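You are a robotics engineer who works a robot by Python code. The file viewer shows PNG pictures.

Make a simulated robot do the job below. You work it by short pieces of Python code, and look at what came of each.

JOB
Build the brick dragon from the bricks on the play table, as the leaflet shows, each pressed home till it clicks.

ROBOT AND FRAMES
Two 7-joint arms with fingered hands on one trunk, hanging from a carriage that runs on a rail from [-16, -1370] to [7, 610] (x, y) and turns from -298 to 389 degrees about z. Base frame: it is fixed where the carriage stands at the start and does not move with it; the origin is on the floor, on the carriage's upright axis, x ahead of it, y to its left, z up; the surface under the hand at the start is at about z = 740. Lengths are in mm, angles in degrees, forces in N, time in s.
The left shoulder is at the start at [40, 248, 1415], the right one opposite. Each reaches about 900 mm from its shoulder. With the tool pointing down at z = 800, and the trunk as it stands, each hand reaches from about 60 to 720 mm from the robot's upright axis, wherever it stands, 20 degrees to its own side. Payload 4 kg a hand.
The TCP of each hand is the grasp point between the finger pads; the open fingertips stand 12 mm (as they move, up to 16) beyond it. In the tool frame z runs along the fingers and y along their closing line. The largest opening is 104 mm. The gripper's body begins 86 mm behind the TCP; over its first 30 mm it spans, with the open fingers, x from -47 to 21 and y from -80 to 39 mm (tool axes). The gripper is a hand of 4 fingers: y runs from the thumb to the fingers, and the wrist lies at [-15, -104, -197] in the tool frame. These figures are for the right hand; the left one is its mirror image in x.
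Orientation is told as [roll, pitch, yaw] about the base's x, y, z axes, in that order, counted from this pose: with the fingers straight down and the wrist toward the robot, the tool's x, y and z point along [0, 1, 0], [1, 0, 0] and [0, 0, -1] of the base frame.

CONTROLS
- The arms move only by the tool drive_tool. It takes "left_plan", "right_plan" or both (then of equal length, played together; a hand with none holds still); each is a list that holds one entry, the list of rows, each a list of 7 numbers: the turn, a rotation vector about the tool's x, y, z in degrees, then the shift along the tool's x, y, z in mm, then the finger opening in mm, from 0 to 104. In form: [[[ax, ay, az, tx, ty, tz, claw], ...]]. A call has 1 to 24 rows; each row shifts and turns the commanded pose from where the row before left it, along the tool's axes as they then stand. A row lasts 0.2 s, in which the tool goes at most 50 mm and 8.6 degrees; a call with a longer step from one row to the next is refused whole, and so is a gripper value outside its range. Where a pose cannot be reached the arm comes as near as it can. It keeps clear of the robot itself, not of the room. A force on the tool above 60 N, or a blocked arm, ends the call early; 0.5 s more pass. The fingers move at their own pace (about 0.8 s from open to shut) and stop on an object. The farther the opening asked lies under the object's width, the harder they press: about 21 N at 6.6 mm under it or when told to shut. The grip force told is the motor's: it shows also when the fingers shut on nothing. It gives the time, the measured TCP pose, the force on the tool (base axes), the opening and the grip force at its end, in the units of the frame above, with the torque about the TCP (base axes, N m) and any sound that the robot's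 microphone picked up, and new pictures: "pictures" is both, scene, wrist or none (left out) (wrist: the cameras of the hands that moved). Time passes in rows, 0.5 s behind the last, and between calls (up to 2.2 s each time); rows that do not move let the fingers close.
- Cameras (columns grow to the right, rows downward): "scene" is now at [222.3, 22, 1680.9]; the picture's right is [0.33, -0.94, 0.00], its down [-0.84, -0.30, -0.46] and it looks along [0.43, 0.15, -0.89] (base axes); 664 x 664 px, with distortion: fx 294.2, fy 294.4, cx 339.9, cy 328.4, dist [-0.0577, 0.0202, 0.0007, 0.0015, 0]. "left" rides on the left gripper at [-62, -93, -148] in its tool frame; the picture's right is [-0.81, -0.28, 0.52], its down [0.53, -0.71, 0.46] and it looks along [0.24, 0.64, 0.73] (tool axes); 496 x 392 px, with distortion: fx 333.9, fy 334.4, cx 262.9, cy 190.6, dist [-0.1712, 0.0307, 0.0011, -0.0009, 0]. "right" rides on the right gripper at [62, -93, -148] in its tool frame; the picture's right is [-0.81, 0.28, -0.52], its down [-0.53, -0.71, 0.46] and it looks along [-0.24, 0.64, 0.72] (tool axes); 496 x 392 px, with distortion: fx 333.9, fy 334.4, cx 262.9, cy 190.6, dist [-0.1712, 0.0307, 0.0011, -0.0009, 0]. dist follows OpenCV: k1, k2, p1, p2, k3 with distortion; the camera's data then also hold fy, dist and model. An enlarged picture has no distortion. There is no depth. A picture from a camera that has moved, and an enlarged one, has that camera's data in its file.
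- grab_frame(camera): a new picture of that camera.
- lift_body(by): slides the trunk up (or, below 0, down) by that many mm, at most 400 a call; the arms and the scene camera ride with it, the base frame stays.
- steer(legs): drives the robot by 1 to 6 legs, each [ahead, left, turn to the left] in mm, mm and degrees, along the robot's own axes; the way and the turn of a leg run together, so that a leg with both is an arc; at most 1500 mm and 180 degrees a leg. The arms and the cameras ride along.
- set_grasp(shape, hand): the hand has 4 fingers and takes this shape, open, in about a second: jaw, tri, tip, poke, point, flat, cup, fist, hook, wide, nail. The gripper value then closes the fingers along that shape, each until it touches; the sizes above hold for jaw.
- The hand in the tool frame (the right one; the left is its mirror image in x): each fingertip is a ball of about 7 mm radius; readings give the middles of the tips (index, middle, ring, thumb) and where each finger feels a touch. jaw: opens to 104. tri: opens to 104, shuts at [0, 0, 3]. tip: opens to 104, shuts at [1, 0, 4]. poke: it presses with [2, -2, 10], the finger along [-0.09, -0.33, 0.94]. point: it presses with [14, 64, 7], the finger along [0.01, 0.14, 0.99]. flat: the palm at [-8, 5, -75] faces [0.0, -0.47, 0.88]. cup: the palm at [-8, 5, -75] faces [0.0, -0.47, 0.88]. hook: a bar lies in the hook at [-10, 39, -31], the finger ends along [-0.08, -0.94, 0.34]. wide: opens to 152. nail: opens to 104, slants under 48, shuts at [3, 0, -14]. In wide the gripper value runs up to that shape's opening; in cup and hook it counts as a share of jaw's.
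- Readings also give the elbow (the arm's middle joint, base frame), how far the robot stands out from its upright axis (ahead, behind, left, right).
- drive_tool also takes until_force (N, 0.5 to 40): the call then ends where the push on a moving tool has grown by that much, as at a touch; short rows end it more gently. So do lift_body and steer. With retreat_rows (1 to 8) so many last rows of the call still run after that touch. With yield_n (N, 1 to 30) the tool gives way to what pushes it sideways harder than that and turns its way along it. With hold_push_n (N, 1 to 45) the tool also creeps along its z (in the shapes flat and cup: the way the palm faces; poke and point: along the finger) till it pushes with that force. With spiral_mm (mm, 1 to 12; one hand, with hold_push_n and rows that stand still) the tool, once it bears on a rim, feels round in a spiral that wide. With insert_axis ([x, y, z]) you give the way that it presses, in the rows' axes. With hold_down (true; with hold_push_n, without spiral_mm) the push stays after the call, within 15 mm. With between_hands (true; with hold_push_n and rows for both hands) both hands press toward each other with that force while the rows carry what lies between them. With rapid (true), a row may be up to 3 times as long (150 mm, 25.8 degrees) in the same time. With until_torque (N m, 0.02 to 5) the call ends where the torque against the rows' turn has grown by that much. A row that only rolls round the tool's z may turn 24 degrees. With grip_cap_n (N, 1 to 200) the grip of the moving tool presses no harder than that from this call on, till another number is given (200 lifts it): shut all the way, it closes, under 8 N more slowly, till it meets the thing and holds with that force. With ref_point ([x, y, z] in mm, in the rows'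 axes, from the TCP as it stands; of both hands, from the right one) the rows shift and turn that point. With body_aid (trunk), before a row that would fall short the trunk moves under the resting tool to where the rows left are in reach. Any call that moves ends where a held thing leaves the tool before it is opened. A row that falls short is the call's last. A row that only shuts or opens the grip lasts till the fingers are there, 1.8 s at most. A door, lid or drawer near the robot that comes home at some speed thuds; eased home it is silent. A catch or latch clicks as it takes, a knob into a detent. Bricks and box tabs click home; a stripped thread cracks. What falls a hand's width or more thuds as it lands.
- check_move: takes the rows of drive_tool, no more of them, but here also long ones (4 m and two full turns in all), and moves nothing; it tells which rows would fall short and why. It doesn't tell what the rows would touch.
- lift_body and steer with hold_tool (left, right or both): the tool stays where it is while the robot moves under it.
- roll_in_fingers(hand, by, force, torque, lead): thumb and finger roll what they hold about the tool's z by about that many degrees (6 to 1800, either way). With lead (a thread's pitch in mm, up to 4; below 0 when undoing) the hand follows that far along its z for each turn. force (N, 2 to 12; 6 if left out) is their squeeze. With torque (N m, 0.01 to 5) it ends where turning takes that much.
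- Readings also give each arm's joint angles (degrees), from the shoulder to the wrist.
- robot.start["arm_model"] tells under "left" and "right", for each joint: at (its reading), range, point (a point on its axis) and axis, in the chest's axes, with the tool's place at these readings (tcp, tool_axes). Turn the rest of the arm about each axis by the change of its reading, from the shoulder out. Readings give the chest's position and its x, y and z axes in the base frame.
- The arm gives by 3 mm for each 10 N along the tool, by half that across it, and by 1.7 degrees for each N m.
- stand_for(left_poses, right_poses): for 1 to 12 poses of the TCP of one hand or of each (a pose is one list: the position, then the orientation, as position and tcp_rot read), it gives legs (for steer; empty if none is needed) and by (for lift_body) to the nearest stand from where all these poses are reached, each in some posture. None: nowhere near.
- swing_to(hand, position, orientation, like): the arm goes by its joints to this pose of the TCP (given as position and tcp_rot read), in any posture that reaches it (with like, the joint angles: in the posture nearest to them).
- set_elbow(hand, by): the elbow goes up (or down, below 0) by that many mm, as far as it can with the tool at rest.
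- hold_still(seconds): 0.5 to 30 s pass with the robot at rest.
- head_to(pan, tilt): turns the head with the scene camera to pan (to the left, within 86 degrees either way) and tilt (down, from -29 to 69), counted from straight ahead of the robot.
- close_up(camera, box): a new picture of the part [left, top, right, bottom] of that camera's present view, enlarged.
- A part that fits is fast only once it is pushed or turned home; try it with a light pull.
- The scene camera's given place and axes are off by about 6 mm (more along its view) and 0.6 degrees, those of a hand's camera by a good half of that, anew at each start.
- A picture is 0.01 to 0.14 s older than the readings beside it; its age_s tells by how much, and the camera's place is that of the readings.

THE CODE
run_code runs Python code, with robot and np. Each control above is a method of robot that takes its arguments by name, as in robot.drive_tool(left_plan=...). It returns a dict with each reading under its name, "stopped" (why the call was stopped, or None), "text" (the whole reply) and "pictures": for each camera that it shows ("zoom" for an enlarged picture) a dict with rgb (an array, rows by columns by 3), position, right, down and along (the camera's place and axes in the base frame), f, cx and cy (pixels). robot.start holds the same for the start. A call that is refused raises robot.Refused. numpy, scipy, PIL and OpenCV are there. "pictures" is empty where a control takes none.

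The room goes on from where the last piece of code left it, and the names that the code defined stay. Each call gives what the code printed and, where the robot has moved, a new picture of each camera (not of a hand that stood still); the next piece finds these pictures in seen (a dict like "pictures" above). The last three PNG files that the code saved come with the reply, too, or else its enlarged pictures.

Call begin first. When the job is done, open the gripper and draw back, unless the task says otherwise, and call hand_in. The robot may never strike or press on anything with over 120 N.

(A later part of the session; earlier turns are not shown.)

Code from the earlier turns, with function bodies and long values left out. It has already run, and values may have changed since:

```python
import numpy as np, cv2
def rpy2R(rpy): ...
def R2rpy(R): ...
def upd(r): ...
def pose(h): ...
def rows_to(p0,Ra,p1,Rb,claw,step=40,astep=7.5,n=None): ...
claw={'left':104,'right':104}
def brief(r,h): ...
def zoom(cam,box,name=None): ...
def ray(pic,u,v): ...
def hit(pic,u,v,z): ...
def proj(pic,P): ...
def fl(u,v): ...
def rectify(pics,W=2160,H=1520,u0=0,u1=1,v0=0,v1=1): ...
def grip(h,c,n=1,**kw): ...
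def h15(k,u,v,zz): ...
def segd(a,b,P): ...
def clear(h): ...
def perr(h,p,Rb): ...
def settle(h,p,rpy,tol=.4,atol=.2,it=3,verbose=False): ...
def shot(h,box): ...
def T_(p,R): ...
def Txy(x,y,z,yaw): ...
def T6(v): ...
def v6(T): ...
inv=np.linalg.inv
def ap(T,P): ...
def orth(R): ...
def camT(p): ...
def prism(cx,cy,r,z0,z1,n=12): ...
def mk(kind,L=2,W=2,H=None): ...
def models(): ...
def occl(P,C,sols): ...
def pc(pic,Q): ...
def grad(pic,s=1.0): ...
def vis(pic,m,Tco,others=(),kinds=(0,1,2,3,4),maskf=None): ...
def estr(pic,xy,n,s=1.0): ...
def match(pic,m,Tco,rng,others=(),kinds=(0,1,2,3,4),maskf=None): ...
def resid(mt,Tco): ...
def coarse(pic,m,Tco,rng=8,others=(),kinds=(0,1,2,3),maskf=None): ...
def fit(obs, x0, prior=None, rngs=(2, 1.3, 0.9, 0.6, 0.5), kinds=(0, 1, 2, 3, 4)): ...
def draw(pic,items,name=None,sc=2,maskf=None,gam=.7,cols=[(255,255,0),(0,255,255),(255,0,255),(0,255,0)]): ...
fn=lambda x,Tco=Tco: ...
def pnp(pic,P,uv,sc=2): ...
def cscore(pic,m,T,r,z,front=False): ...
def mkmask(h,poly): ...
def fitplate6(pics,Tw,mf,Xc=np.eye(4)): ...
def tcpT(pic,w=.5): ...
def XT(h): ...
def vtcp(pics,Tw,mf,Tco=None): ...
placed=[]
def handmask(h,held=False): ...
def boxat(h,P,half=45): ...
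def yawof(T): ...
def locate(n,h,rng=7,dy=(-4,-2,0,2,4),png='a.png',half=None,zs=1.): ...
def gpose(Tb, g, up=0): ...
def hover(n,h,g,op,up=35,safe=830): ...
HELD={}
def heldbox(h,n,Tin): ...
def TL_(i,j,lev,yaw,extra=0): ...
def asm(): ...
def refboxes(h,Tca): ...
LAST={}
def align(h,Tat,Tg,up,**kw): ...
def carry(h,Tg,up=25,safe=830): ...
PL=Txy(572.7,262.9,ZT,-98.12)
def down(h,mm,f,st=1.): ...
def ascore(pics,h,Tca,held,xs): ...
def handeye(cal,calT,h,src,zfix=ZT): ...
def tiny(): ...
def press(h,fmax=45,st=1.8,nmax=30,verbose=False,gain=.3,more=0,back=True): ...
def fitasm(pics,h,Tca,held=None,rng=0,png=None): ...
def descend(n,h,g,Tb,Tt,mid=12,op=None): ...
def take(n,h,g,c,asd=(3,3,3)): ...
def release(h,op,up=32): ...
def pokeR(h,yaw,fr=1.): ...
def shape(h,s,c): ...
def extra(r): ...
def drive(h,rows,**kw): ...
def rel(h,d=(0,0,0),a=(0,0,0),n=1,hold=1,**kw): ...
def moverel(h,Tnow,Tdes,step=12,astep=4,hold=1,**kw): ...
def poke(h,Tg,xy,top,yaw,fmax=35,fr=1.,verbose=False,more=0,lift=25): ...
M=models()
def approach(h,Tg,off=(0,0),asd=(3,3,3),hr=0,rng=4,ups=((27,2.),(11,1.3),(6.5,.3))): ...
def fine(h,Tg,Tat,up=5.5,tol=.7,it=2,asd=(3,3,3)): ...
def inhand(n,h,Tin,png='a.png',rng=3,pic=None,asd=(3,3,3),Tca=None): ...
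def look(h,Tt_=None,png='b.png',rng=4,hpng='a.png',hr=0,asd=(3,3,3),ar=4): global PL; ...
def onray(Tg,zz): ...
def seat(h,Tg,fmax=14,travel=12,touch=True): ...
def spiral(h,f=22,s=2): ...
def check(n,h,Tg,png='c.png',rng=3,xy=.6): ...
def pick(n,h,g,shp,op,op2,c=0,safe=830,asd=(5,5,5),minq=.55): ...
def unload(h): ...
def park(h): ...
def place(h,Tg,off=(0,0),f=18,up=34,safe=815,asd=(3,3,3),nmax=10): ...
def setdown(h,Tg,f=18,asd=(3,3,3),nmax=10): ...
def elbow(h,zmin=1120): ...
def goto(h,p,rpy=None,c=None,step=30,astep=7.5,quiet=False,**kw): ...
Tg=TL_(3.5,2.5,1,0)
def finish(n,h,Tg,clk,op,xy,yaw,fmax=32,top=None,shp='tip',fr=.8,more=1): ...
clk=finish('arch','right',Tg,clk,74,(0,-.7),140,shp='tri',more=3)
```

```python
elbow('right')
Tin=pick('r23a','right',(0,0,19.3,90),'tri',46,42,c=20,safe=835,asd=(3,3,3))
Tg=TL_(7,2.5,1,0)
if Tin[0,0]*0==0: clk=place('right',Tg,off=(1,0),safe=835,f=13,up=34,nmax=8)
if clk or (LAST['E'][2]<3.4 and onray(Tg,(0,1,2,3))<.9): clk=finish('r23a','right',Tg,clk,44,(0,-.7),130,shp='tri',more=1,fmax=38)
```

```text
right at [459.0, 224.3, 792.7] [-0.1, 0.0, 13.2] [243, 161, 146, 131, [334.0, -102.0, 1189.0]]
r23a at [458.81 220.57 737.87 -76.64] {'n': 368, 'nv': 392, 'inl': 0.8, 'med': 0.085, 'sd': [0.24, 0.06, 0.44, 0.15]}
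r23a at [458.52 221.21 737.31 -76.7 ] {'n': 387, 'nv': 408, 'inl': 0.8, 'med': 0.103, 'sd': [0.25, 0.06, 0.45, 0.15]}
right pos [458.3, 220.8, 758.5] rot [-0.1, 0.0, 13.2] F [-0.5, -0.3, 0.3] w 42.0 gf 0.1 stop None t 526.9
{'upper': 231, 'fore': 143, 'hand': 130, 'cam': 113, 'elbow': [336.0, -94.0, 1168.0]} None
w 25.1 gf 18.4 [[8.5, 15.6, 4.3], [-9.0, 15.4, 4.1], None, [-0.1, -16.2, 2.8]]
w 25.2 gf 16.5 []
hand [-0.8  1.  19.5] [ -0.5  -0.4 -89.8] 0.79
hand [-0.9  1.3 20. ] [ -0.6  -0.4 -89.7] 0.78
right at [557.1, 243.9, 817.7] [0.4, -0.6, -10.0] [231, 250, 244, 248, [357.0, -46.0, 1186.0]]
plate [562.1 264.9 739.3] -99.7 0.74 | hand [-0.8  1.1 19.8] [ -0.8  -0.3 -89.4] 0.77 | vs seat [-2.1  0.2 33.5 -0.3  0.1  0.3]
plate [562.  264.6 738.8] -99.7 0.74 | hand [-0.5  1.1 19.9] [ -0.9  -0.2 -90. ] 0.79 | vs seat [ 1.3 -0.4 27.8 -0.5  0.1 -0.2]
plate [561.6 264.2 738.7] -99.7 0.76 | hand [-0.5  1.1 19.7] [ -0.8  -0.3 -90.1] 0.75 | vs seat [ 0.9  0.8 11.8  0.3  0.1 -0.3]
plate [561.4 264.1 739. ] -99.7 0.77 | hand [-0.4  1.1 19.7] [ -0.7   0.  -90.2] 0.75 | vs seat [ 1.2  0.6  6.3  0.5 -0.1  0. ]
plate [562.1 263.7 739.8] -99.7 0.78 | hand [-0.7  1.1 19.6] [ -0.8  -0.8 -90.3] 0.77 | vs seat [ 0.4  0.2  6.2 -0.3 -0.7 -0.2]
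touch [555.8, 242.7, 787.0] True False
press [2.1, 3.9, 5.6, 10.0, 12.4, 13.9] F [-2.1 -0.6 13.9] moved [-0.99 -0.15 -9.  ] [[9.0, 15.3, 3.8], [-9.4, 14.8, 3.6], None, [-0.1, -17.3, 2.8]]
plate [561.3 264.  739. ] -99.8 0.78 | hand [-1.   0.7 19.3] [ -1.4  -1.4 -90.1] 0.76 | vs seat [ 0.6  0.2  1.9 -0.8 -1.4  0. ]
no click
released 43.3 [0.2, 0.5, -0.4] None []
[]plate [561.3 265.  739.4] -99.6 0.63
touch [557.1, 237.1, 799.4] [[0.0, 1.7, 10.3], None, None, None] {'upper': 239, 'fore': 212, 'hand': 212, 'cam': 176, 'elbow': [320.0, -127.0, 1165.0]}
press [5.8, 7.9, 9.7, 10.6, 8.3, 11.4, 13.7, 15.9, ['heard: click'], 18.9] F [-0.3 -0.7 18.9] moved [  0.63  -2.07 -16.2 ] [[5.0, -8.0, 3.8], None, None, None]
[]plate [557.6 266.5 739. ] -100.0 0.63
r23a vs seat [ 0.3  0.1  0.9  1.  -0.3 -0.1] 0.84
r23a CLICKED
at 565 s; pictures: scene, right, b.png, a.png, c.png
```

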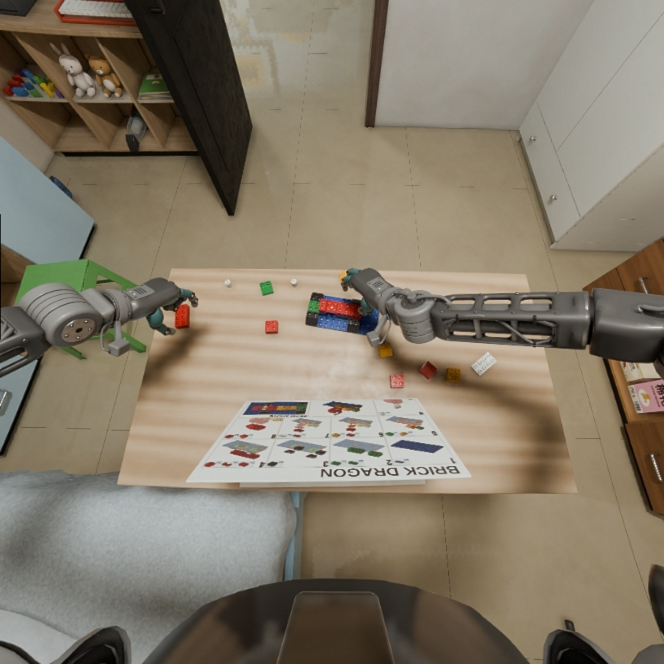

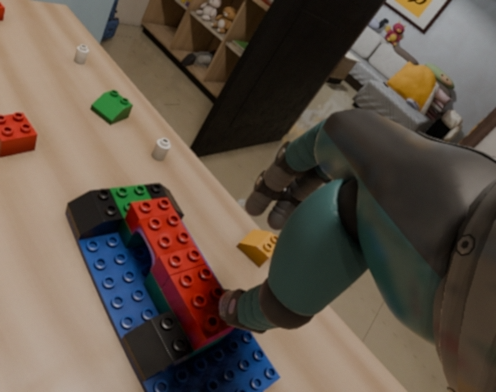

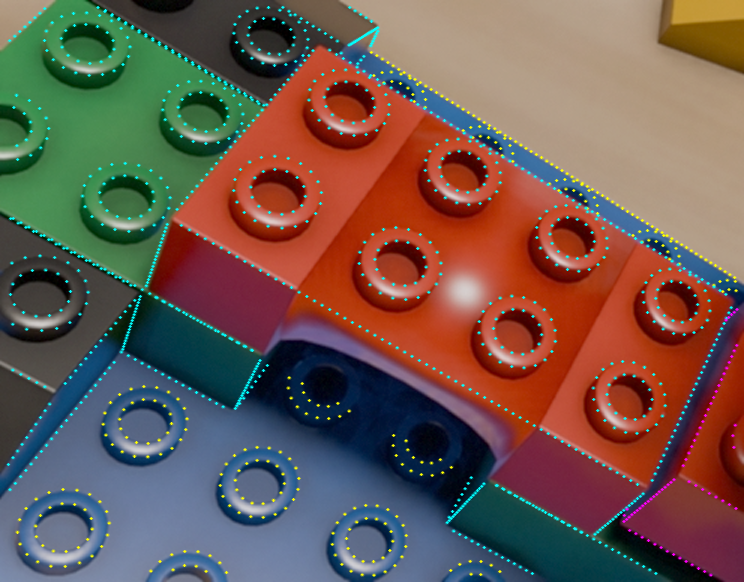

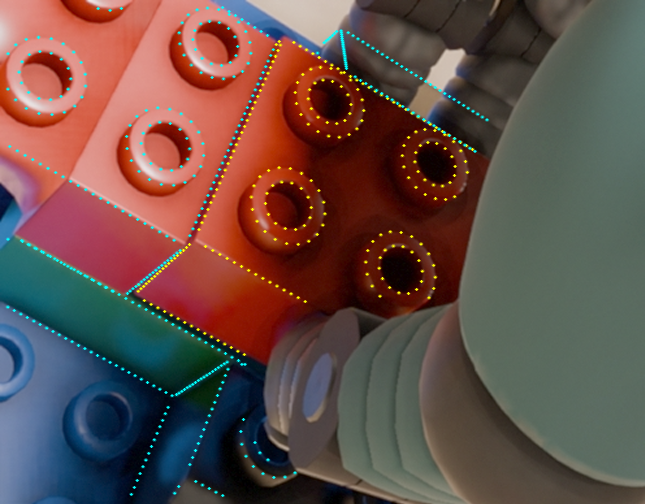

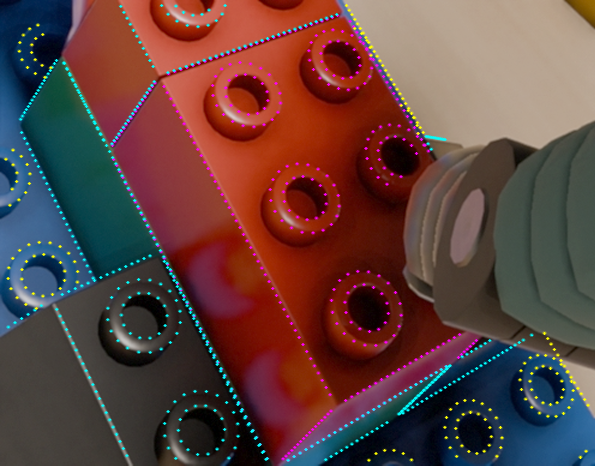

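```python
_draw=draw
def draw(pic,items,name=None,**k):
    if name in('a.png','b.png'): name=name[0]+'.jpg'
    return _draw(pic,items,name,**k)
park('right');tiny()
Tin=pick('r22a','left',(0,0,19.3,90),'tri',46,44,c=20,safe=835,asd=(3,3,3))
Tg=TL_(.5,2.5,1,0)
clk=place('left',Tg,off=(-1,0),safe=835,f=15,up=34,nmax=9)
if clk or (LAST['E'][2]<3.0 and onray(Tg,(0,1,2,3))<1.): clk=finish('r22a','left',Tg,clk,44,(0,0),50,shp='tip',more=1,fmax=32)
```

```text
right at [481.0, -79.6, 898.6] [0.1, 0.3, 29.9] [274, 333, 273, 252, [106.0, -290.0, 1231.0]]
left at [519.3, 455.7, 793.9] [0.1, -0.2, 2.6] [228, 207, 203, 197, [281.0, 736.0, 1167.0]]
r22a at [517.38 458.23 738.01 -87.1 ] {'n': 306, 'nv': 315, 'inl': 0.85, 'med': 0.076, 'sd': [0.21, 0.13, 0.43, 0.18]}
r22a at [517.49 458.97 738.31 -87.19] {'n': 327, 'nv': 338, 'inl': 0.85, 'med': 0.075, 'sd': [0.22, 0.13, 0.4, 0.18]}
left pos [517.6, 458.7, 758.1] rot [0.0, 0.1, 3.0] F [0.4, -0.4, 0.4] w 44.2 gf 0.0 stop None t 579.4
{'upper': 218, 'fore': 191, 'hand': 185, 'cam': 179, 'elbow': [284.0, 731.0, 1150.0]} None
w 27.2 gf 20.6 [[-8.1, 16.5, 3.9], [9.0, 16.9, 3.0], None, [0.3, -15.5, 1.5]]
w 27.3 gf 21.6 []
hand [ 0.7  1.1 18. ] [ -0.9  -0.  -91.1] 0.84
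hand [ 0.7  1.  18. ] [ -1.    0.  -91.1] 0.83
left at [569.3, 346.6, 816.6] [-0.1, -0.9, -9.1] [217, 249, 256, 239, [329.0, 666.0, 1172.0]]
plate [556.8 266.6 740.3] -100.5 0.73 | hand [ 1.   0.7 18.1] [ -1.5  -0.3 -91.5] 0.82 | vs seat [-1.3 -1.5 32.3 -0.6 -0.1 -0.1]
plate [557.2 265.8 740.3] -100.5 0.72 | hand [ 1.3  0.5 17.9] [ -1.3  -0.  -92.6] 0.76 | vs seat [-3.  -0.4 28.5  0.1  0.2 -1.3]
plate [555.6 266.  739.8] -100.4 0.74 | hand [ 0.4  0.4 17.7] [ -1.1  -0.2 -92.9] 0.77 | vs seat [-1.  -0.4 11.4  0.4 -0.  -0.7]
plate [556.6 264.6 739.7] -100.4 0.77 | hand [ 0.2  0.4 17.8] [ -1.   -0.  -92.1] 0.83 | vs seat [-0.4  0.2  6.1 -0.1 -0.   1.1]
touch [571.0, 343.6, 786.9] True False
press [2.9, 5.9, 6.9, 8.4, 8.7, 7.7, 10.8, ['heard: click']] F [-2.1  1.4 10.8] moved [ -1.53   0.48 -10.5 ] [[-9.4, 16.1, 4.1], [9.1, 16.8, 3.8], None, [-0.5, -16.3, 3.8]]
plate [557.7 263.7 739. ] -99.7 0.76 | hand [ 0.7  0.1 17.2] [ -1.6   0.7 -92. ] 0.82 | vs seat [-0.8  0.  -0.6 -0.7  0.8  0.5]
CLICK
released 45.2 [-0.1, -0.3, 0.1] None []
[]plate [557.  263.8 739.7] -99.7 0.68
r22a vs seat [ 0.3  0.2 -0.7  0.2 -1.7  0.2] 0.79
r22a CLICKED
at 598 s; pictures: scene, right, left, t.png, c.png
```

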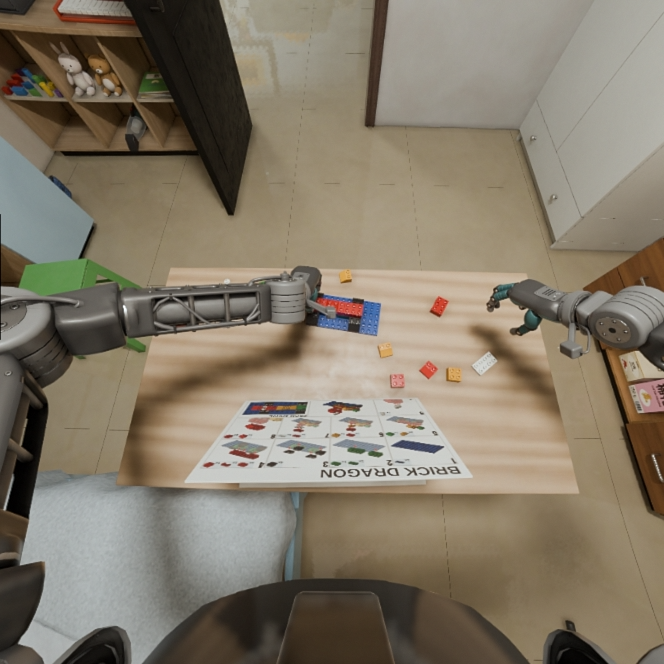

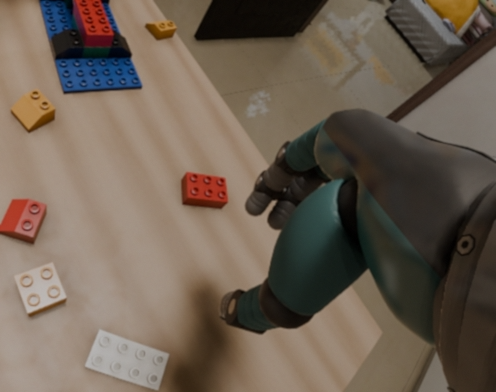

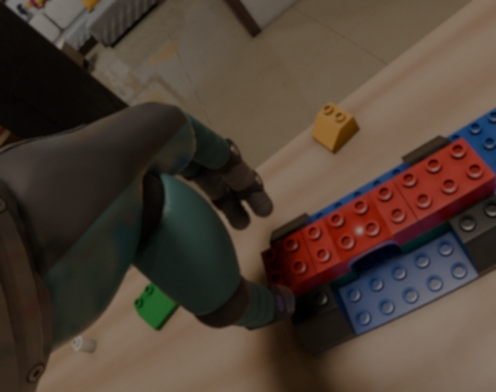

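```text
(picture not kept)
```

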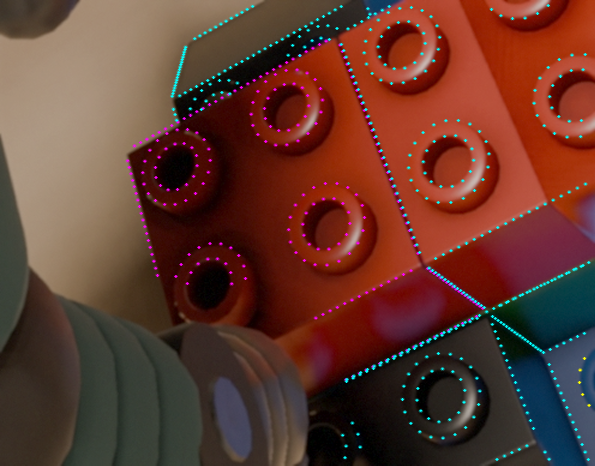

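```python
elbow('left')
Tin=pick('gs','left',(-3.,0,19,90),'tip',48,44,c=21,safe=840,asd=(5,5,5))
Tg=TL_(.5,2.5,2,0)
clk=place('left',Tg,safe=850,f=17,up=28,nmax=10)
if clk or (LAST['E'][2]<2.5 and onray(Tg,(0,1,2,3))<1.): clk=finish('gs','left',Tg,clk,44,(-4,0),50,shp='tip',more=0,fmax=34)
```

```text
left at [640.1, 482.5, 792.7] [0.0, 0.4, -74.2] [199, 255, 326, 310, [314.0, 676.0, 1130.0]]
gs at [ 636.1   480.89  737.44 -162.92] {'n': 275, 'nv': 290, 'inl': 0.84, 'med': 0.065, 'sd': [0.16, 0.17, 0.41, 0.19]}
gs at [ 635.86  481.77  737.45 -162.74] {'n': 273, 'nv': 287, 'inl': 0.82, 'med': 0.064, 'sd': [0.17, 0.17, 0.37, 0.2]}
left pos [640.1, 481.9, 757.5] rot [-0.1, -0.2, -72.7] F [-0.5, 0.0, -0.7] w 44.2 gf 0.0 stop None t 608.7
{'upper': 184, 'fore': 235, 'hand': 322, 'cam': 289, 'elbow': [314.0, 663.0, 1105.0]} None
w 28.0 gf 20.5 [[0.2, 15.9, 3.0], None, None, [0.5, -16.4, 2.5]]
w 27.9 gf 20.5 []
hand [-3.7  0.3 18. ] [ -0.7  -0.  -89.3] 0.90
hand [-3.7  0.2 17.9] [ -0.8   0.1 -89.3] 0.87
left at [569.4, 345.8, 829.0] [0.0, -0.5, -10.5] [216, 251, 262, 245, [328.0, 672.0, 1167.0]]
plate [556.7 264.4 740.3] -99.7 0.63 | hand [-7.9 -0.3 17.9] [ -1.3  -2.3 -91.6] 0.60 | vs seat [ 6.3 -1.8 26.2 -0.7 -2.2 -2.4]
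plate [556.8 263.9 740.7] -99.8 0.70 | hand [-8.8  0.3 18.8] [ -2.1  -3.7 -90.7] 0.85 | vs seat [ 2.5  0.4  9.3 -0.6 -1.3  1.1]
plate [557.1 264.5 741. ] -99.8 0.71 | hand [-8.7  0.4 19. ] [ -1.9  -3.7 -90.6] 0.83 | vs seat [-1.4  0.3  6.   0.3  0.1 -0.2]
plate [557.9 264.3 740. ] -99.8 0.67 | hand [-8.7  0.5 19.2] [ -1.8  -3.7 -90.6] 0.81 | vs seat [-0.8  0.6  5.6  0.   0.   0.1]
plate [556.3 264.5 740.9] -99.8 0.74 | hand [-8.7  0.6 19.3] [ -1.7  -3.7 -90.6] 0.79 | vs seat [ 0.7 -0.2  6.3  0.1  0.1  0.2]
plate [557.3 264.4 741. ] -99.7 0.66 | hand [-8.6  0.6 19.2] [ -1.7  -3.6 -90.6] 0.82 | vs seat [-0.6  0.8  5.6  0.   0.1  0.1]
touch [572.0, 349.3, 806.9] True False
press [4.3, 7.0, 10.6, 10.3, 12.6, 15.6, 17.2] F [-2.3  3.1 17.2] moved [ -1.53   0.84 -10.5 ] [[-3.9, 15.1, 3.9], None, None, [-4.1, -16.2, 1.8]]
plate [563.  265.5 738.7] -96.1 0.33 POOR FIT | hand [-6.   0.3 17.5] [ -1.7  -2.9 -84.1] 0.85 | vs seat [-0.8 -1.3  3.7  0.2  0.3  2.6]
no click
at 628 s; pictures: scene, left, 1153_zoom.png, 1154_zoom.png, 1155_zoom.png
```

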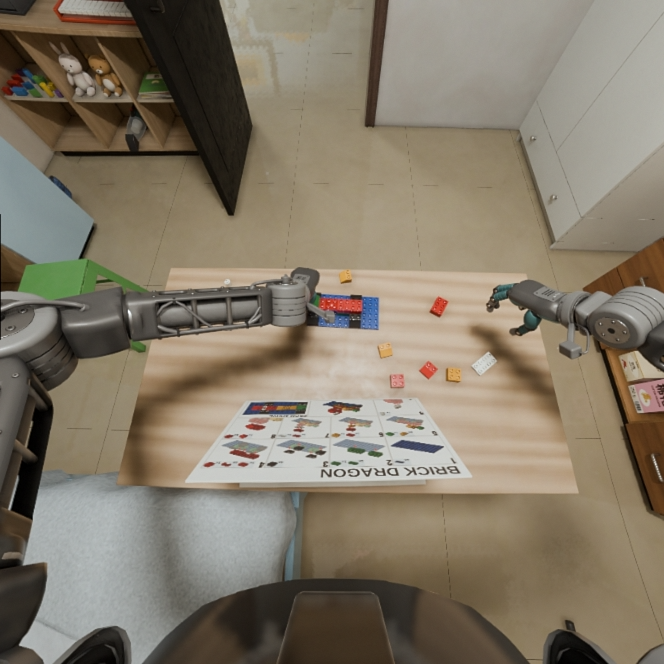

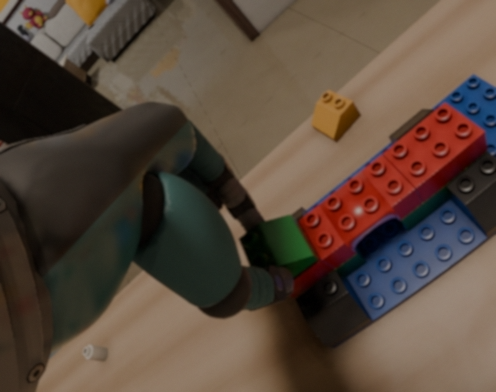

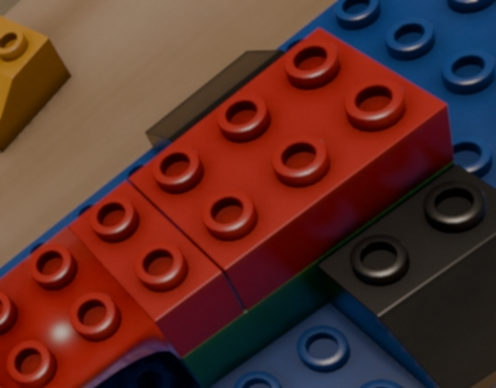

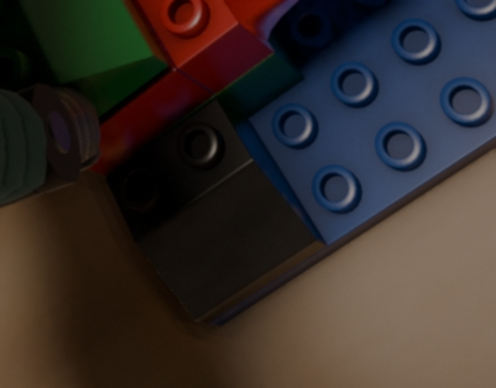

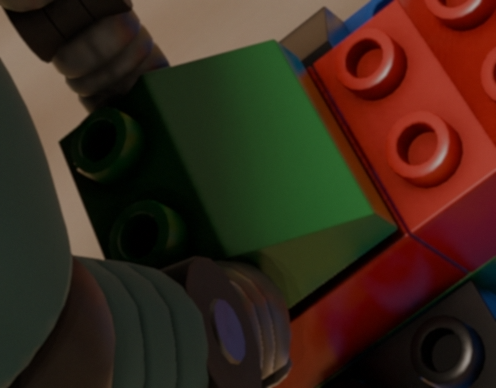

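```python
_look=look
def look(h,Tt_=None,png='b.png',rng=4,hpng='a.png',hr=0,asd=(3,3,3),ar=4):
    global PL
    Tat=_look(h,Tt_,png,rng,hpng,hr,asd,ar)
    if not LAST['ok']:
        pics=LAST['pics'];Tw=tcpT(pics[0])@XT(h);Tca=inv(Tw)@PL;held=(M[HELD[h][0]],inv(XT(h))@HELD[h][1]) if h in HELD else None
        c=(inv(PL)@tcpT(pics[0]))[:2,3];best=(-1,None)
        for a in np.arange(-14,14.1,.75):
            T0=Txy(c[0],c[1],0,a)@Txy(-c[0],-c[1],0,0);g_=np.arange(-9,9.1,.9);xs=np.array([(x,y,0) for x in g_ for y in g_])
            s=ascore(pics,h,Tca@T0,held,xs);k=s.argmax()
            if s[k]>best[0]: best=(s[k],T0@Txy(xs[k][0],xs[k][1],0,0))
        old=PL;PL=PL@best[1];Tat=_look(h,Tt_,png,2,hpng,hr,asd,1.5)
        if not LAST['ok']: PL=old
    return Tat
Tat=look('left',Tg,rng=3);tiny()
```

```text
plate [561.6 265.8 738.6] -97.2 0.29 POOR FIT | hand [-6.1 -0.  17.1] [ -1.8  -2.8 -83.9] 0.87 | vs seat [-0.6 -1.7  4.   0.   0.4  3.8]
plate [565.  265.8 739.8] -93.9 0.71 | hand [-6.1 -0.1 17. ] [ -1.9  -2.7 -83.9] 0.83 | vs seat [-0.2 -0.6  3.1  0.   0.6  0.5]
at 628 s; pictures: t.png
```

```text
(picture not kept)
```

```python
clk=press('left',17,st=1.5,nmax=10,back=False);unload('left');Tat=look('left',Tg,rng=4,hr=3)
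if clk or (LAST['ok'] and LAST['E'][2]<3.6 and onray(Tg,(0,1,2,3))<1.): clk=finish('gs','left',Tg,clk,44,(-4,0),50,shp='tip',more=0,fmax=34)
```

```text
press [2.3, 4.3, 5.3, 9.5, 9.0, 10.0, 9.5, 12.7, ['heard: click']] F [-0.7  2.7 12.7] moved [ -0.93   1.2  -12.  ] [[-5.1, 15.8, 3.9], None, None, [-2.0, -16.0, 2.2]]
plate [560.6 264.9 739.6] -94.3 0.19 POOR FIT | hand [-9.3 -0.8 17.9] [ -3.4  -5.  -92.9] 0.76 | vs seat [ 1.4  1.3 -1.6 -2.2 -1.5 -8.2]
plate [548.8 264.9 739.8] -103.4 0.72 | hand [-9.4 -0.8 17.8] [ -1.8  -5.  -93.8] 0.79 | vs seat [-0.2  0.2 -1.3 -0.4 -1.4  0. ]
released 45.0 [0.5, 0.5, -0.7] None []
[]plate [553.6 262.9 739.8] -100.7 0.37 POOR FIT
plate [554.4 262.8 740.1] -99.9 0.60
gs vs seat [ 0.1  0.1 -1.3 -0.7 -3.  -0.4] 0.79
gs CLICKED
at 637 s; pictures: scene, left, c.png
```

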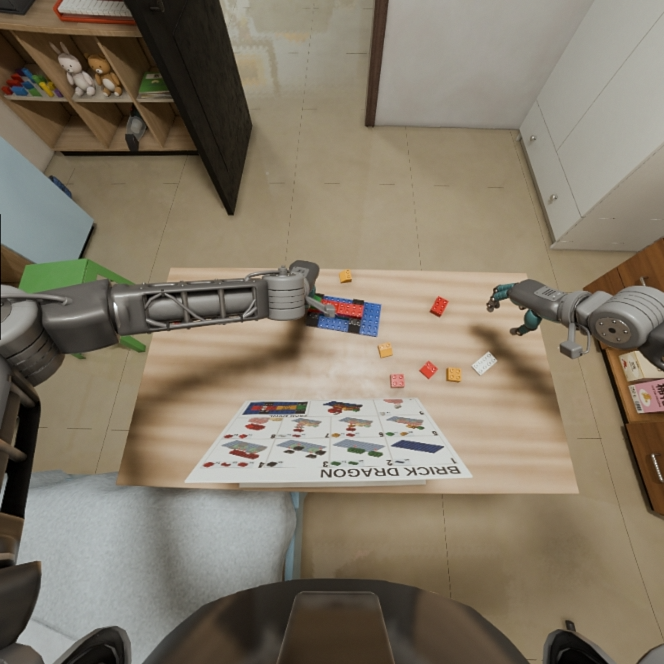

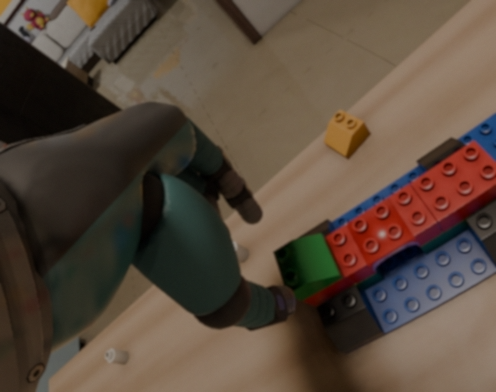

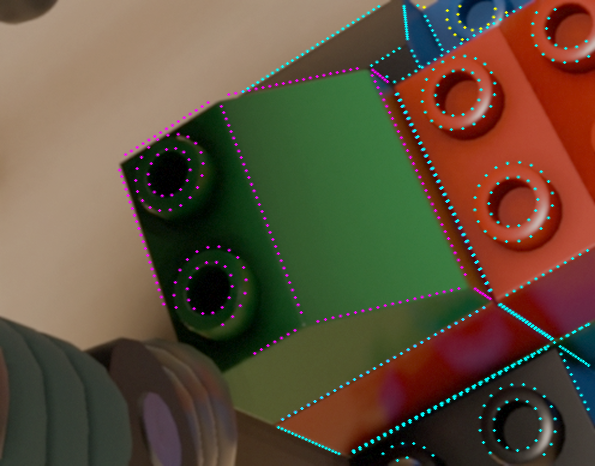

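```python
park('left');elbow('right');tiny()
r=drive('right',[[0,0,0,0,0,0,claw['right']]],grip_cap_n=13)
Tin=pick('ysA','right',(-3.,0,19,-90),'tip',48,44,c=21,safe=850,asd=(5,5,5))
Tg=TL_(2.5,2.5,2,180)
clk=place('right',Tg,off=(1,0),safe=860,f=11.5,up=28,nmax=8)
if clk or (LAST['ok'] and LAST['E'][2]<3.4 and onray(Tg,(0,1,2,3))<.9): clk=finish('ysA','right',Tg,clk,44,(-4,0),130,shp='tip',more=0,fmax=34)
```

```text
left at [482.0, 618.2, 901.2] [0.0, -0.1, -29.7] [260, 294, 245, 224, [112.0, 846.0, 1228.0]]
right at [673.8, 257.3, 792.3] [0.0, -0.1, 8.2] [203, 254, 337, 319, [359.0, -4.0, 1142.0]]
ysA at [672.89 260.88 738.33  98.46] {'n': 263, 'nv': 277, 'inl': 0.86, 'med': 0.062, 'sd': [0.21, 0.08, 0.39, 0.2]}
ysA at [673.44 260.47 738.63  98.52] {'n': 262, 'nv': 285, 'inl': 0.85, 'med': 0.063, 'sd': [0.21, 0.08, 0.37, 0.21]}
right pos [673.9, 258.2, 757.1] rot [0.1, 0.2, 8.7] F [-0.6, -1.0, 0.1] w 43.7 gf 0.0 stop None t 652.5
{'upper': 186, 'fore': 227, 'hand': 322, 'cam': 301, 'elbow': [348.0, 11.0, 1119.0]} None
w 25.7 gf 12.9 [[1.7, 15.9, 3.8], None, None, [0.1, -16.8, 3.2]]
w 25.7 gf 13.0 []
hand [ 4.   0.3 18.2] [-0.1 -0.7 90.7] 0.88
hand [ 4.   0.3 18.1] [-0.  -0.6 90.7] 0.85
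right at [562.4, 306.7, 830.0] [-0.8, -0.2, -10.7] [210, 251, 255, 262, [360.0, 2.0, 1162.0]]
plate [556.1 263.1 738.5] -99.6 0.65 | hand [ 3.1  0.9 18.5] [ 0.1 -0.2 88.5] 0.92 | vs seat [-0.9  0.5 28.4 -0.   0.6 -2.6]
plate [556.6 263.7 738.8] -99.4 0.66 | hand [ 3.1  1.  18.8] [ 0.  -0.3 88.6] 0.92 | vs seat [-2.   0.2 27.  -0.   0.1  0. ]
plate [555.7 263.6 738.6] -99.5 0.72 | hand [ 2.6  0.8 18.7] [ 0.7 -0.1 91.6] 0.92 | vs seat [-0.7  0.5 11.1  0.9  0.1  3.3]
plate [555.6 263.5 739.5] -99.5 0.71 | hand [ 2.8  0.7 18.6] [ 0.8 -0.5 91.6] 0.92 | vs seat [ 0.   0.7  6.3  0.1 -0.6 -0. ]
touch [562.4, 307.2, 805.6] True False
press [2.0, 4.6, 5.7, 6.9, 9.2, 9.4, 11.0, 11.8] F [-0.7 -0.2 11.8] moved [ -1.95  -0.81 -12.  ] [[-0.4, 15.1, 4.4], None, None, [0.2, -16.9, 2.6]]
plate [555.6 264.  738.7] -99.9 0.72 | hand [ 3.6  0.4 17.9] [ 1.6 -1.3 90.9] 0.87 | vs seat [-0.3 -0.4 -0.7  1.  -1.3 -0.3]
no click
released 44.4 [0.0, 0.3, -0.2] None []
[]plate [555.7 264.8 739.4] -100.3 0.55
touch [563.1, 306.6, 813.3] [[-1.2, 1.2, 8.1], None, None, None] {'upper': 222, 'fore': 224, 'hand': 225, 'cam': 189, 'elbow': [341.0, -82.0, 1152.0]}
press [4.4, 8.1, 13.2, ['heard: click']] F [-2.3 -1.6 13.2] moved [-0.3  -0.21 -5.4 ] [[-1.4, 2.5, 9.0], None, None, None]
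[]plate [557.8 265.6 738.6] -100.7 0.59
ysA vs seat [ 0.  -0.3 -0.4  1.3 -0.7  0.3] 0.85
ysA CLICKED
at 686 s; pictures: scene, right, left, t.png, c.png
```

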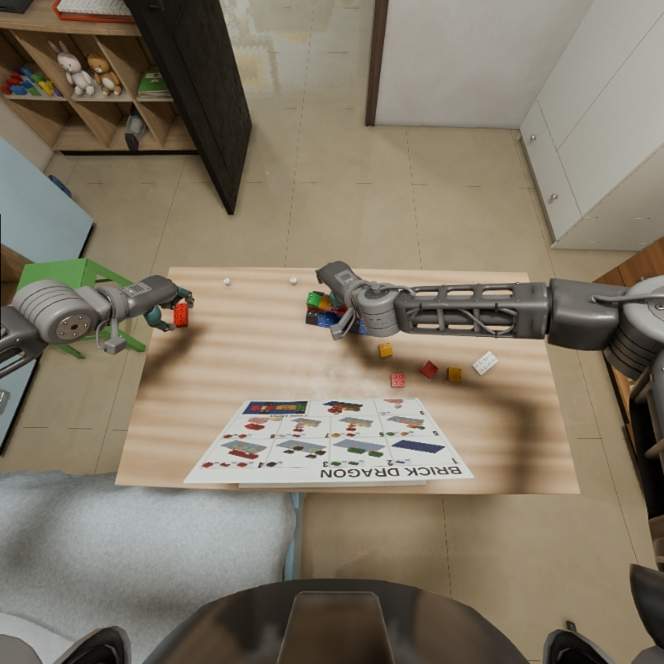

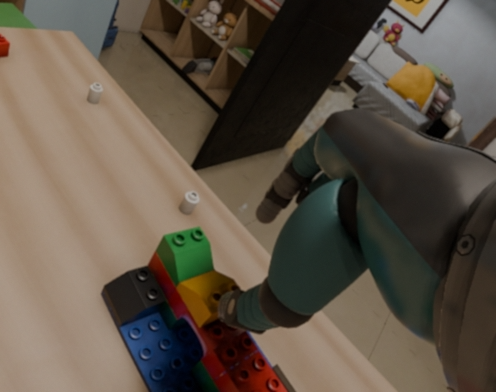

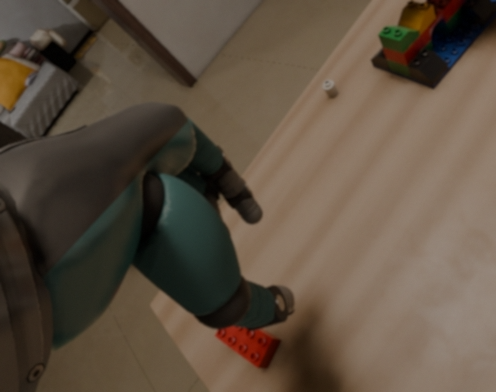

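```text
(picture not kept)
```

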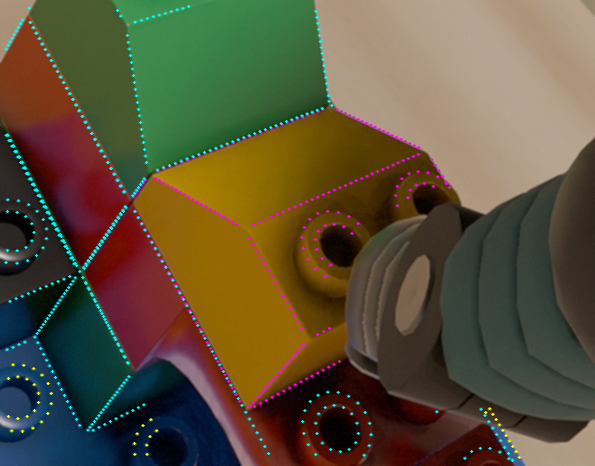

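```python
park('right');elbow('left');tiny()
r=drive('left',[[0,0,0,0,0,0,claw['left']]],grip_cap_n=13)
goto('left',[470,350,870],[0,0,-60])
Tin=pick('ysB','left',(-3.,0,19,90),'tip',48,44,c=21,safe=855,asd=(5,5,5))
Tg=TL_(4.5,2.5,2,0)
clk=place('left',Tg,off=(1,0),safe=860,f=11.5,up=34,nmax=8)
if clk or (LAST['ok'] and LAST['E'][2]<3.4 and onray(Tg,(0,1,2,3))<.9): clk=finish('ysB','left',Tg,clk,44,(-4,0),50,shp='tri',more=0,fmax=34)
```

```text
right at [480.0, -84.6, 902.3] [0.0, -0.2, 30.1] [266, 335, 277, 255, [98.0, -292.0, 1221.0]]
left at [469.0, 350.5, 871.4] [-0.2, -0.1, -60.1] [242, 252, 195, 187, [288.0, 739.0, 1217.0]]
left at [454.6, 159.8, 795.1] [-0.1, -0.2, -74.8] [197, 233, 142, 146, [357.0, 567.0, 1153.0]]
ysB at [ 454.02  157.9   738.45 -166.11] {'n': 274, 'nv': 286, 'inl': 0.84, 'med': 0.052, 'sd': [0.16, 0.16, 0.37, 0.2]}
ysB at [ 455.43  156.72  739.2  -166.07] {'n': 275, 'nv': 291, 'inl': 0.85, 'med': 0.051, 'sd': [0.15, 0.17, 0.35, 0.2]}
left pos [458.1, 160.3, 757.5] rot [0.1, 0.3, -76.0] F [0.6, 0.0, 0.2] w 44.1 gf 0.1 stop None t 701.7
{'upper': 187, 'fore': 219, 'hand': 136, 'cam': 131, 'elbow': [352.0, 553.0, 1135.0]} None
w 30.1 gf 13.6 [[0.7, 16.1, 3.3], None, None, [0.2, -14.5, 1.9]]
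w 30.1 gf 13.0 []
hand [-3.2  1.2 17.6] [ -1.2   0.2 -89.6] 0.84
hand [-3.2  1.1 17.5] [ -1.2   0.2 -89.5] 0.86
left at [558.7, 282.3, 833.8] [-0.5, -1.3, -11.5] [201, 242, 254, 235, [340.0, 633.0, 1150.0]]
plate [556.5 263.9 738.9] -101.1 0.63 | hand [-3.6  0.8 17.4] [ -1.5   0.1 -91.4] 0.83 | vs seat [ 2.3 -0.4 31.6 -0.2 -0.  -1.8]
plate [557.  265.  738.7] -101.1 0.63 | hand [-3.8  0.6 17.3] [ -1.2   0.  -91.1] 0.85 | vs seat [ 1.6  0.7 28.4  0.1 -0.1  0.4]
plate [557.3 263.8 739.2] -101.1 0.69 | hand [-4.4  0.9 17.5] [ -1.2  -0.6 -89.5] 0.86 | vs seat [ 2.2 -1.1 10.3  0.1 -0.3  1.9]
plate [556.8 264.3 739.4] -101.0 0.69 | hand [-4.4  0.9 17.5] [ -1.2  -0.6 -89.4] 0.86 | vs seat [ 1.1  0.7  6.3  0.1 -0.2 -0.1]
plate [556.7 263.9 739.6] -101.1 0.70 | hand [-4.7  0.9 17.3] [ -1.2  -1.3 -89.2] 0.85 | vs seat [-0.9 -0.9  5.3 -0.  -0.4  0.1]
plate [557.2 264.8 740. ] -101.0 0.70 | hand [-4.4  0.8 17.3] [ -1.5  -0.7 -89.5] 0.86 | vs seat [-0.1  0.5  5.2 -0.3  0.1 -0.2]
touch [557.8, 285.8, 804.7] True False
press [4.2, 6.4, 7.2, 9.4, 9.5, 10.9, 10.8, 12.3] F [-0.6  1.8 12.3] moved [ -1.65   1.44 -12.  ] [[-0.5, 16.5, 3.1], None, None, [-0.5, -16.8, 3.5]]
plate [555.6 264.8 738.9] -101.1 0.71 | hand [-4.2  0.7 14.1] [ -1.8  -2.4 -89.4] 0.79 | vs seat [-0.6  0.3 -0.6 -0.6 -1.2 -0. ]
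no click
released 45.6 [0.8, -0.3, 0.1] None []
[]plate [555.5 262.8 739.8] -101.2 0.61
touch [561.9, 285.3, 817.4] [[2.2, 1.6, 9.7], None, None, None] {'upper': 215, 'fore': 250, 'hand': 252, 'cam': 207, 'elbow': [327.0, 673.0, 1165.0]}
press [2.4, 7.7, 10.3, ['heard: click']] F [-1.4  1.7 10.3] moved [-0.15  0.48 -5.4 ] [[1.8, 1.8, 8.8], None, None, None]
[]plate [555.9 263.1 740.2] -101.1 0.60
ysB vs seat [-0.1  0.1 -0.7 -1.5 -0.5 -0.3] 0.82
ysB CLICKED
at 737 s; pictures: scene, right, left, t.png, c.png
```

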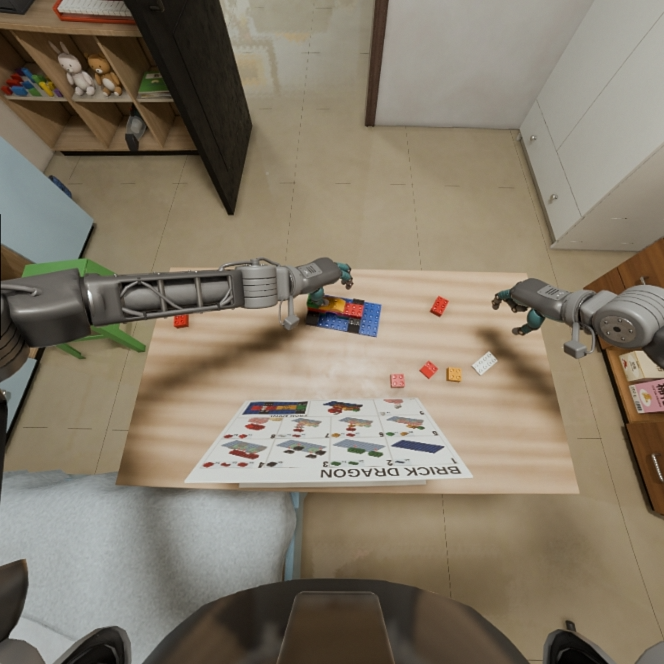

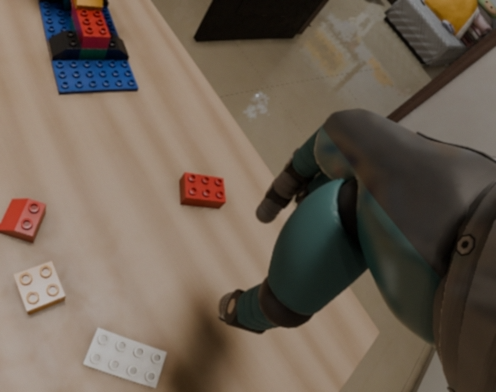

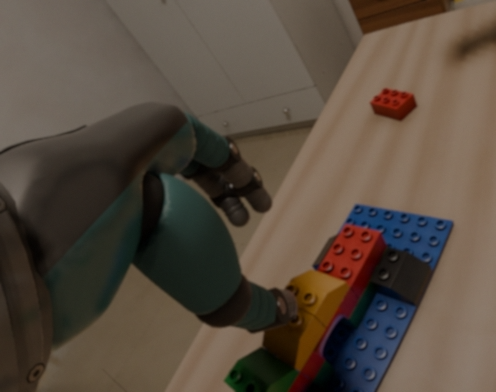

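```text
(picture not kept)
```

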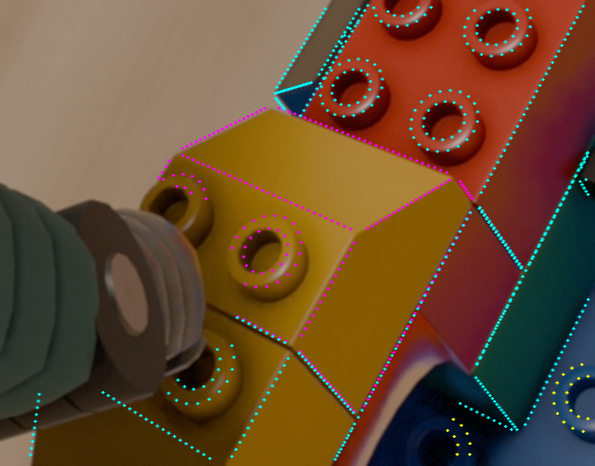

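```python
park('left');elbow('right');tiny()
r=drive('right',[[0,0,0,0,0,0,claw['right']]],grip_cap_n=18)
Tin=pick('y22','right',(0,0,19.3,90),'tri',48,44,c=20,safe=855,asd=(3,3,3))
Tg=TL_(7.5,2.5,2,0)
clk=place('right',Tg,safe=860,f=15,up=28,nmax=9)
if clk or (LAST['ok'] and LAST['E'][2]<3.4 and onray(Tg,(0,1,2,3))<.9): clk=finish('y22','right',Tg,clk,44,(0,0),130,shp='tri',more=0,fmax=30)
```

```text
left at [481.9, 619.8, 897.6] [-0.1, 0.0, -30.2] [255, 294, 244, 224, [113.0, 843.0, 1222.0]]
right at [382.7, -5.9, 793.0] [-0.2, 0.1, -6.3] [265, 129, 122, 82, [148.0, -275.0, 1180.0]]
y22 at [390.78 -11.26 738.18 -97.08] {'n': 348, 'nv': 358, 'inl': 0.84, 'med': 0.091, 'sd': [0.21, 0.15, 0.41, 0.18]}
y22 at [391.51 -10.88 738.03 -97.15] {'n': 312, 'nv': 320, 'inl': 0.89, 'med': 0.07, 'sd': [0.21, 0.15, 0.41, 0.17]}
right pos [391.5, -12.6, 756.7] rot [-0.1, 0.2, -7.1] F [-0.1, 0.3, 0.4] w 43.5 gf 0.1 stop None t 750.5
{'upper': 263, 'fore': 127, 'hand': 121, 'cam': 75, 'elbow': [166.0, -269.0, 1167.0]} None
w 25.7 gf 17.8 [[8.1, 15.2, 3.9], [-8.9, 14.6, 3.6], None, [0.3, -16.6, 2.6]]
w 25.2 gf 17.3 []
hand [ 1.2  0.9 18.5] [ -0.3   0.2 -87.8] 0.86
hand [ 1.2  0.9 18.4] [ -0.4   0.1 -87.8] 0.87
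right at [548.9, 228.8, 831.3] [-0.3, -0.7, -13.1] [219, 237, 243, 251, [342.0, -76.0, 1153.0]]
plate [556.5 263.7 738.8] -100.7 0.67 | hand [ 1.1  0.9 18.2] [ -0.9   0.2 -88.4] 0.85 | vs seat [ 2.4 -0.6 29.  -0.1 -0.2 -0.8]
plate [556.4 263.5 739.3] -100.7 0.71 | hand [ 1.2  0.9 18.4] [ -0.9   0.4 -88.4] 0.83 | vs seat [-1.2 -0.6 11.2 -0.2  0.6 -0.2]
plate [556.1 263.7 738.8] -100.8 0.74 | hand [ 1.2  0.9 18.3] [ -0.9   0.4 -88.5] 0.83 | vs seat [-0.5  0.1  6.7 -0.2  0.2  0.2]
touch [550.3, 231.9, 805.0] True False
press [4.5, 6.6, 7.4, 10.5, 9.1, 10.5, 11.4, 12.8, ['heard: click']] F [-2.2 -1.2 12.8] moved [ -0.93  -0.36 -12.  ] [[6.9, 14.8, 4.3], [-9.0, 14.3, 3.3], None, [-0.7, -17.4, 3.1]]
plate [556.4 266.2 738.9] -100.5 0.76 | hand [ 0.8  0.7 18.1] [ -0.8   0.5 -88. ] 0.77 | vs seat [ 0.5  0.5 -1.  -0.1  0.3  0.3]
CLICK
released 43.3 [0.1, 0.2, -0.2] None []
[]plate [555.7 264.5 738.7] -100.5 0.66
y22 vs seat [ 0.3  0.1 -1.1 -0.7  0.8  0.4] 0.8
y22 CLICKED
at 770 s; pictures: scene, right, left, t.png, c.png
```

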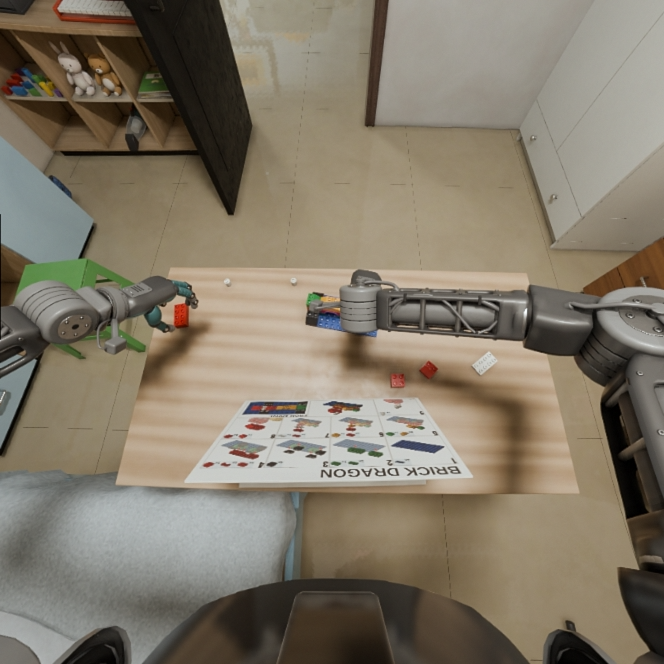

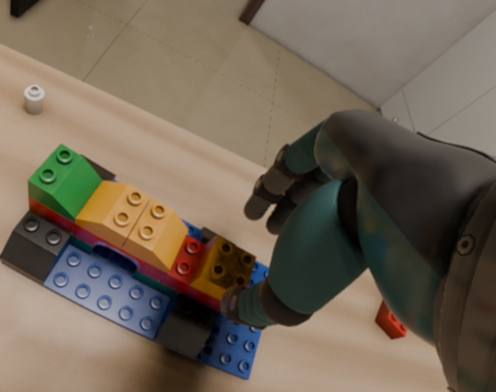

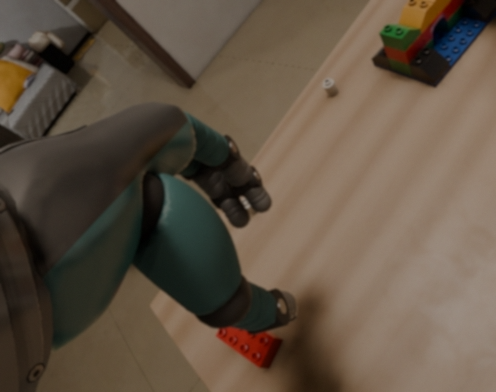

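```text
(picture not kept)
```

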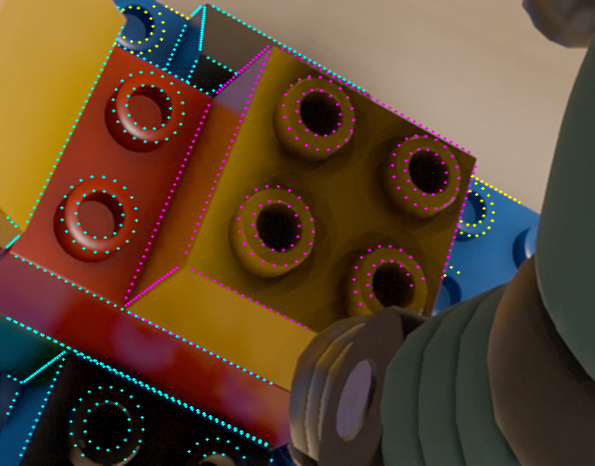

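```python
elbow('right');tiny()
Tin=pick('r23b','right',(7.5,0,17.,-90),'tri',48,44,c=20,safe=860,asd=(3,3,3))
Tg=TL_(8,2.5,3,180)
clk=place('right',Tg,safe=875,f=16,up=28,nmax=10)
if clk or (LAST['ok'] and LAST['E'][2]<3.4 and onray(Tg,(0,1,2,3))<.9): clk=finish('r23b','right',Tg,clk,44,(8,0),130,shp='tri',more=0,fmax=30)
```

```text
right at [573.1, 13.0, 790.3] [0.0, 0.2, 59.2] [253, 328, 265, 259, [256.0, -211.0, 1166.0]]
r23b at [579.9    5.45 737.54 148.49] {'n': 305, 'nv': 325, 'inl': 0.84, 'med': 0.081, 'sd': [0.24, 0.16, 0.49, 0.17]}
r23b at [579.81   4.37 737.68 148.33] {'n': 298, 'nv': 319, 'inl': 0.84, 'med': 0.089, 'sd': [0.28, 0.19, 0.51, 0.19]}
right pos [572.6, 10.1, 755.2] rot [-0.2, 0.0, 58.2] F [0.3, 0.5, 0.3] w 44.3 gf 0.0 stop None t 778.7
{'upper': 248, 'fore': 317, 'hand': 261, 'cam': 243, 'elbow': [259.0, -203.0, 1147.0]} None
w 29.5 gf 18.0 [[9.2, 16.3, 2.3], [-9.3, 16.2, 2.5], None, [0.0, -15.7, 2.2]]
w 29.4 gf 18.3 []
hand [-8.4  1.6 15.7] [ 0.3  1.  88. ] 0.88
hand [-8.5  1.7 15.8] [ 0.4  1.  88. ] 0.88
right at [548.0, 235.0, 847.0] [1.2, -0.4, -8.1] [226, 243, 250, 254, [340.0, -85.0, 1162.0]]
plate [556.5 264.6 738.7] -100.3 0.67 | hand [-8.1  1.5 16.2] [ 1.3 -0.6 88.3] 0.82 | vs seat [ 1.5  1.9 28.1  0.8 -1.7  0.6]
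plate [556.6 264.1 739.1] -100.4 0.69 | hand [-8.   1.5 16.1] [ 1.3 -0.7 88.6] 0.83 | vs seat [-0.7 -1.2 10.9 -0.1 -0.   0.3]
plate [555.3 265.3 738.6] -100.4 0.69 | hand [-8.   1.4 16.1] [ 1.3 -0.9 88.6] 0.82 | vs seat [ 0.   0.9  6.7  0.  -0.3 -0.1]
plate [556.5 265.1 738.9] -100.3 0.70 | hand [-8.   1.4 16.1] [ 1.4 -0.9 88.6] 0.83 | vs seat [ 0.1 -0.7  5.4  0.  -0.2 -0.1]
touch [549.1, 233.4, 822.5] True False
press [2.6, 6.3, 8.0, 11.9, 12.6, 14.8, 16.5] F [-1.5 -0.5 16.5] moved [ -0.96   0.18 -10.5 ] [[8.8, 16.2, 3.3], [-8.9, 14.7, 2.3], None, [0.6, -15.8, 1.6]]
plate [556.3 264.7 739.1] -100.3 0.71 | hand [-8.3  1.1 14.6] [ 2.1 -1.3 88.9] 0.88 | vs seat [-0.4 -0.2  2.6  0.8 -0.5  0.2]
no click
released 45.1 [0.6, 1.2, 0.9] None []
[]plate [555.9 265.7 738.9] -100.3 0.64
touch [550.6, 232.2, 835.2] [[2.9, -1.6, 7.4], None, None, None] {'upper': 241, 'fore': 219, 'hand': 225, 'cam': 190, 'elbow': [302.0, -153.0, 1158.0]}
press [3.3, 4.1, 6.9, 8.1, 9.4, 10.4, 16.2, 19.9, 20.8, ['heard: click']] F [-4.1 -2.4 20.8] moved [ -0.18  -0.09 -16.2 ] [[3.6, 0.8, 9.5], None, None, None]
[]plate [562.3 270.  740.2] -100.3 0.33 POOR FIT
plate [564.  270.8 738.9] -99.2 0.60
r23b vs seat [-0.1 -0.4 -0.7  1.5  0.7  0. ] 0.82
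r23b CLICKED
at 815 s; pictures: scene, right, t.png, c.png
```

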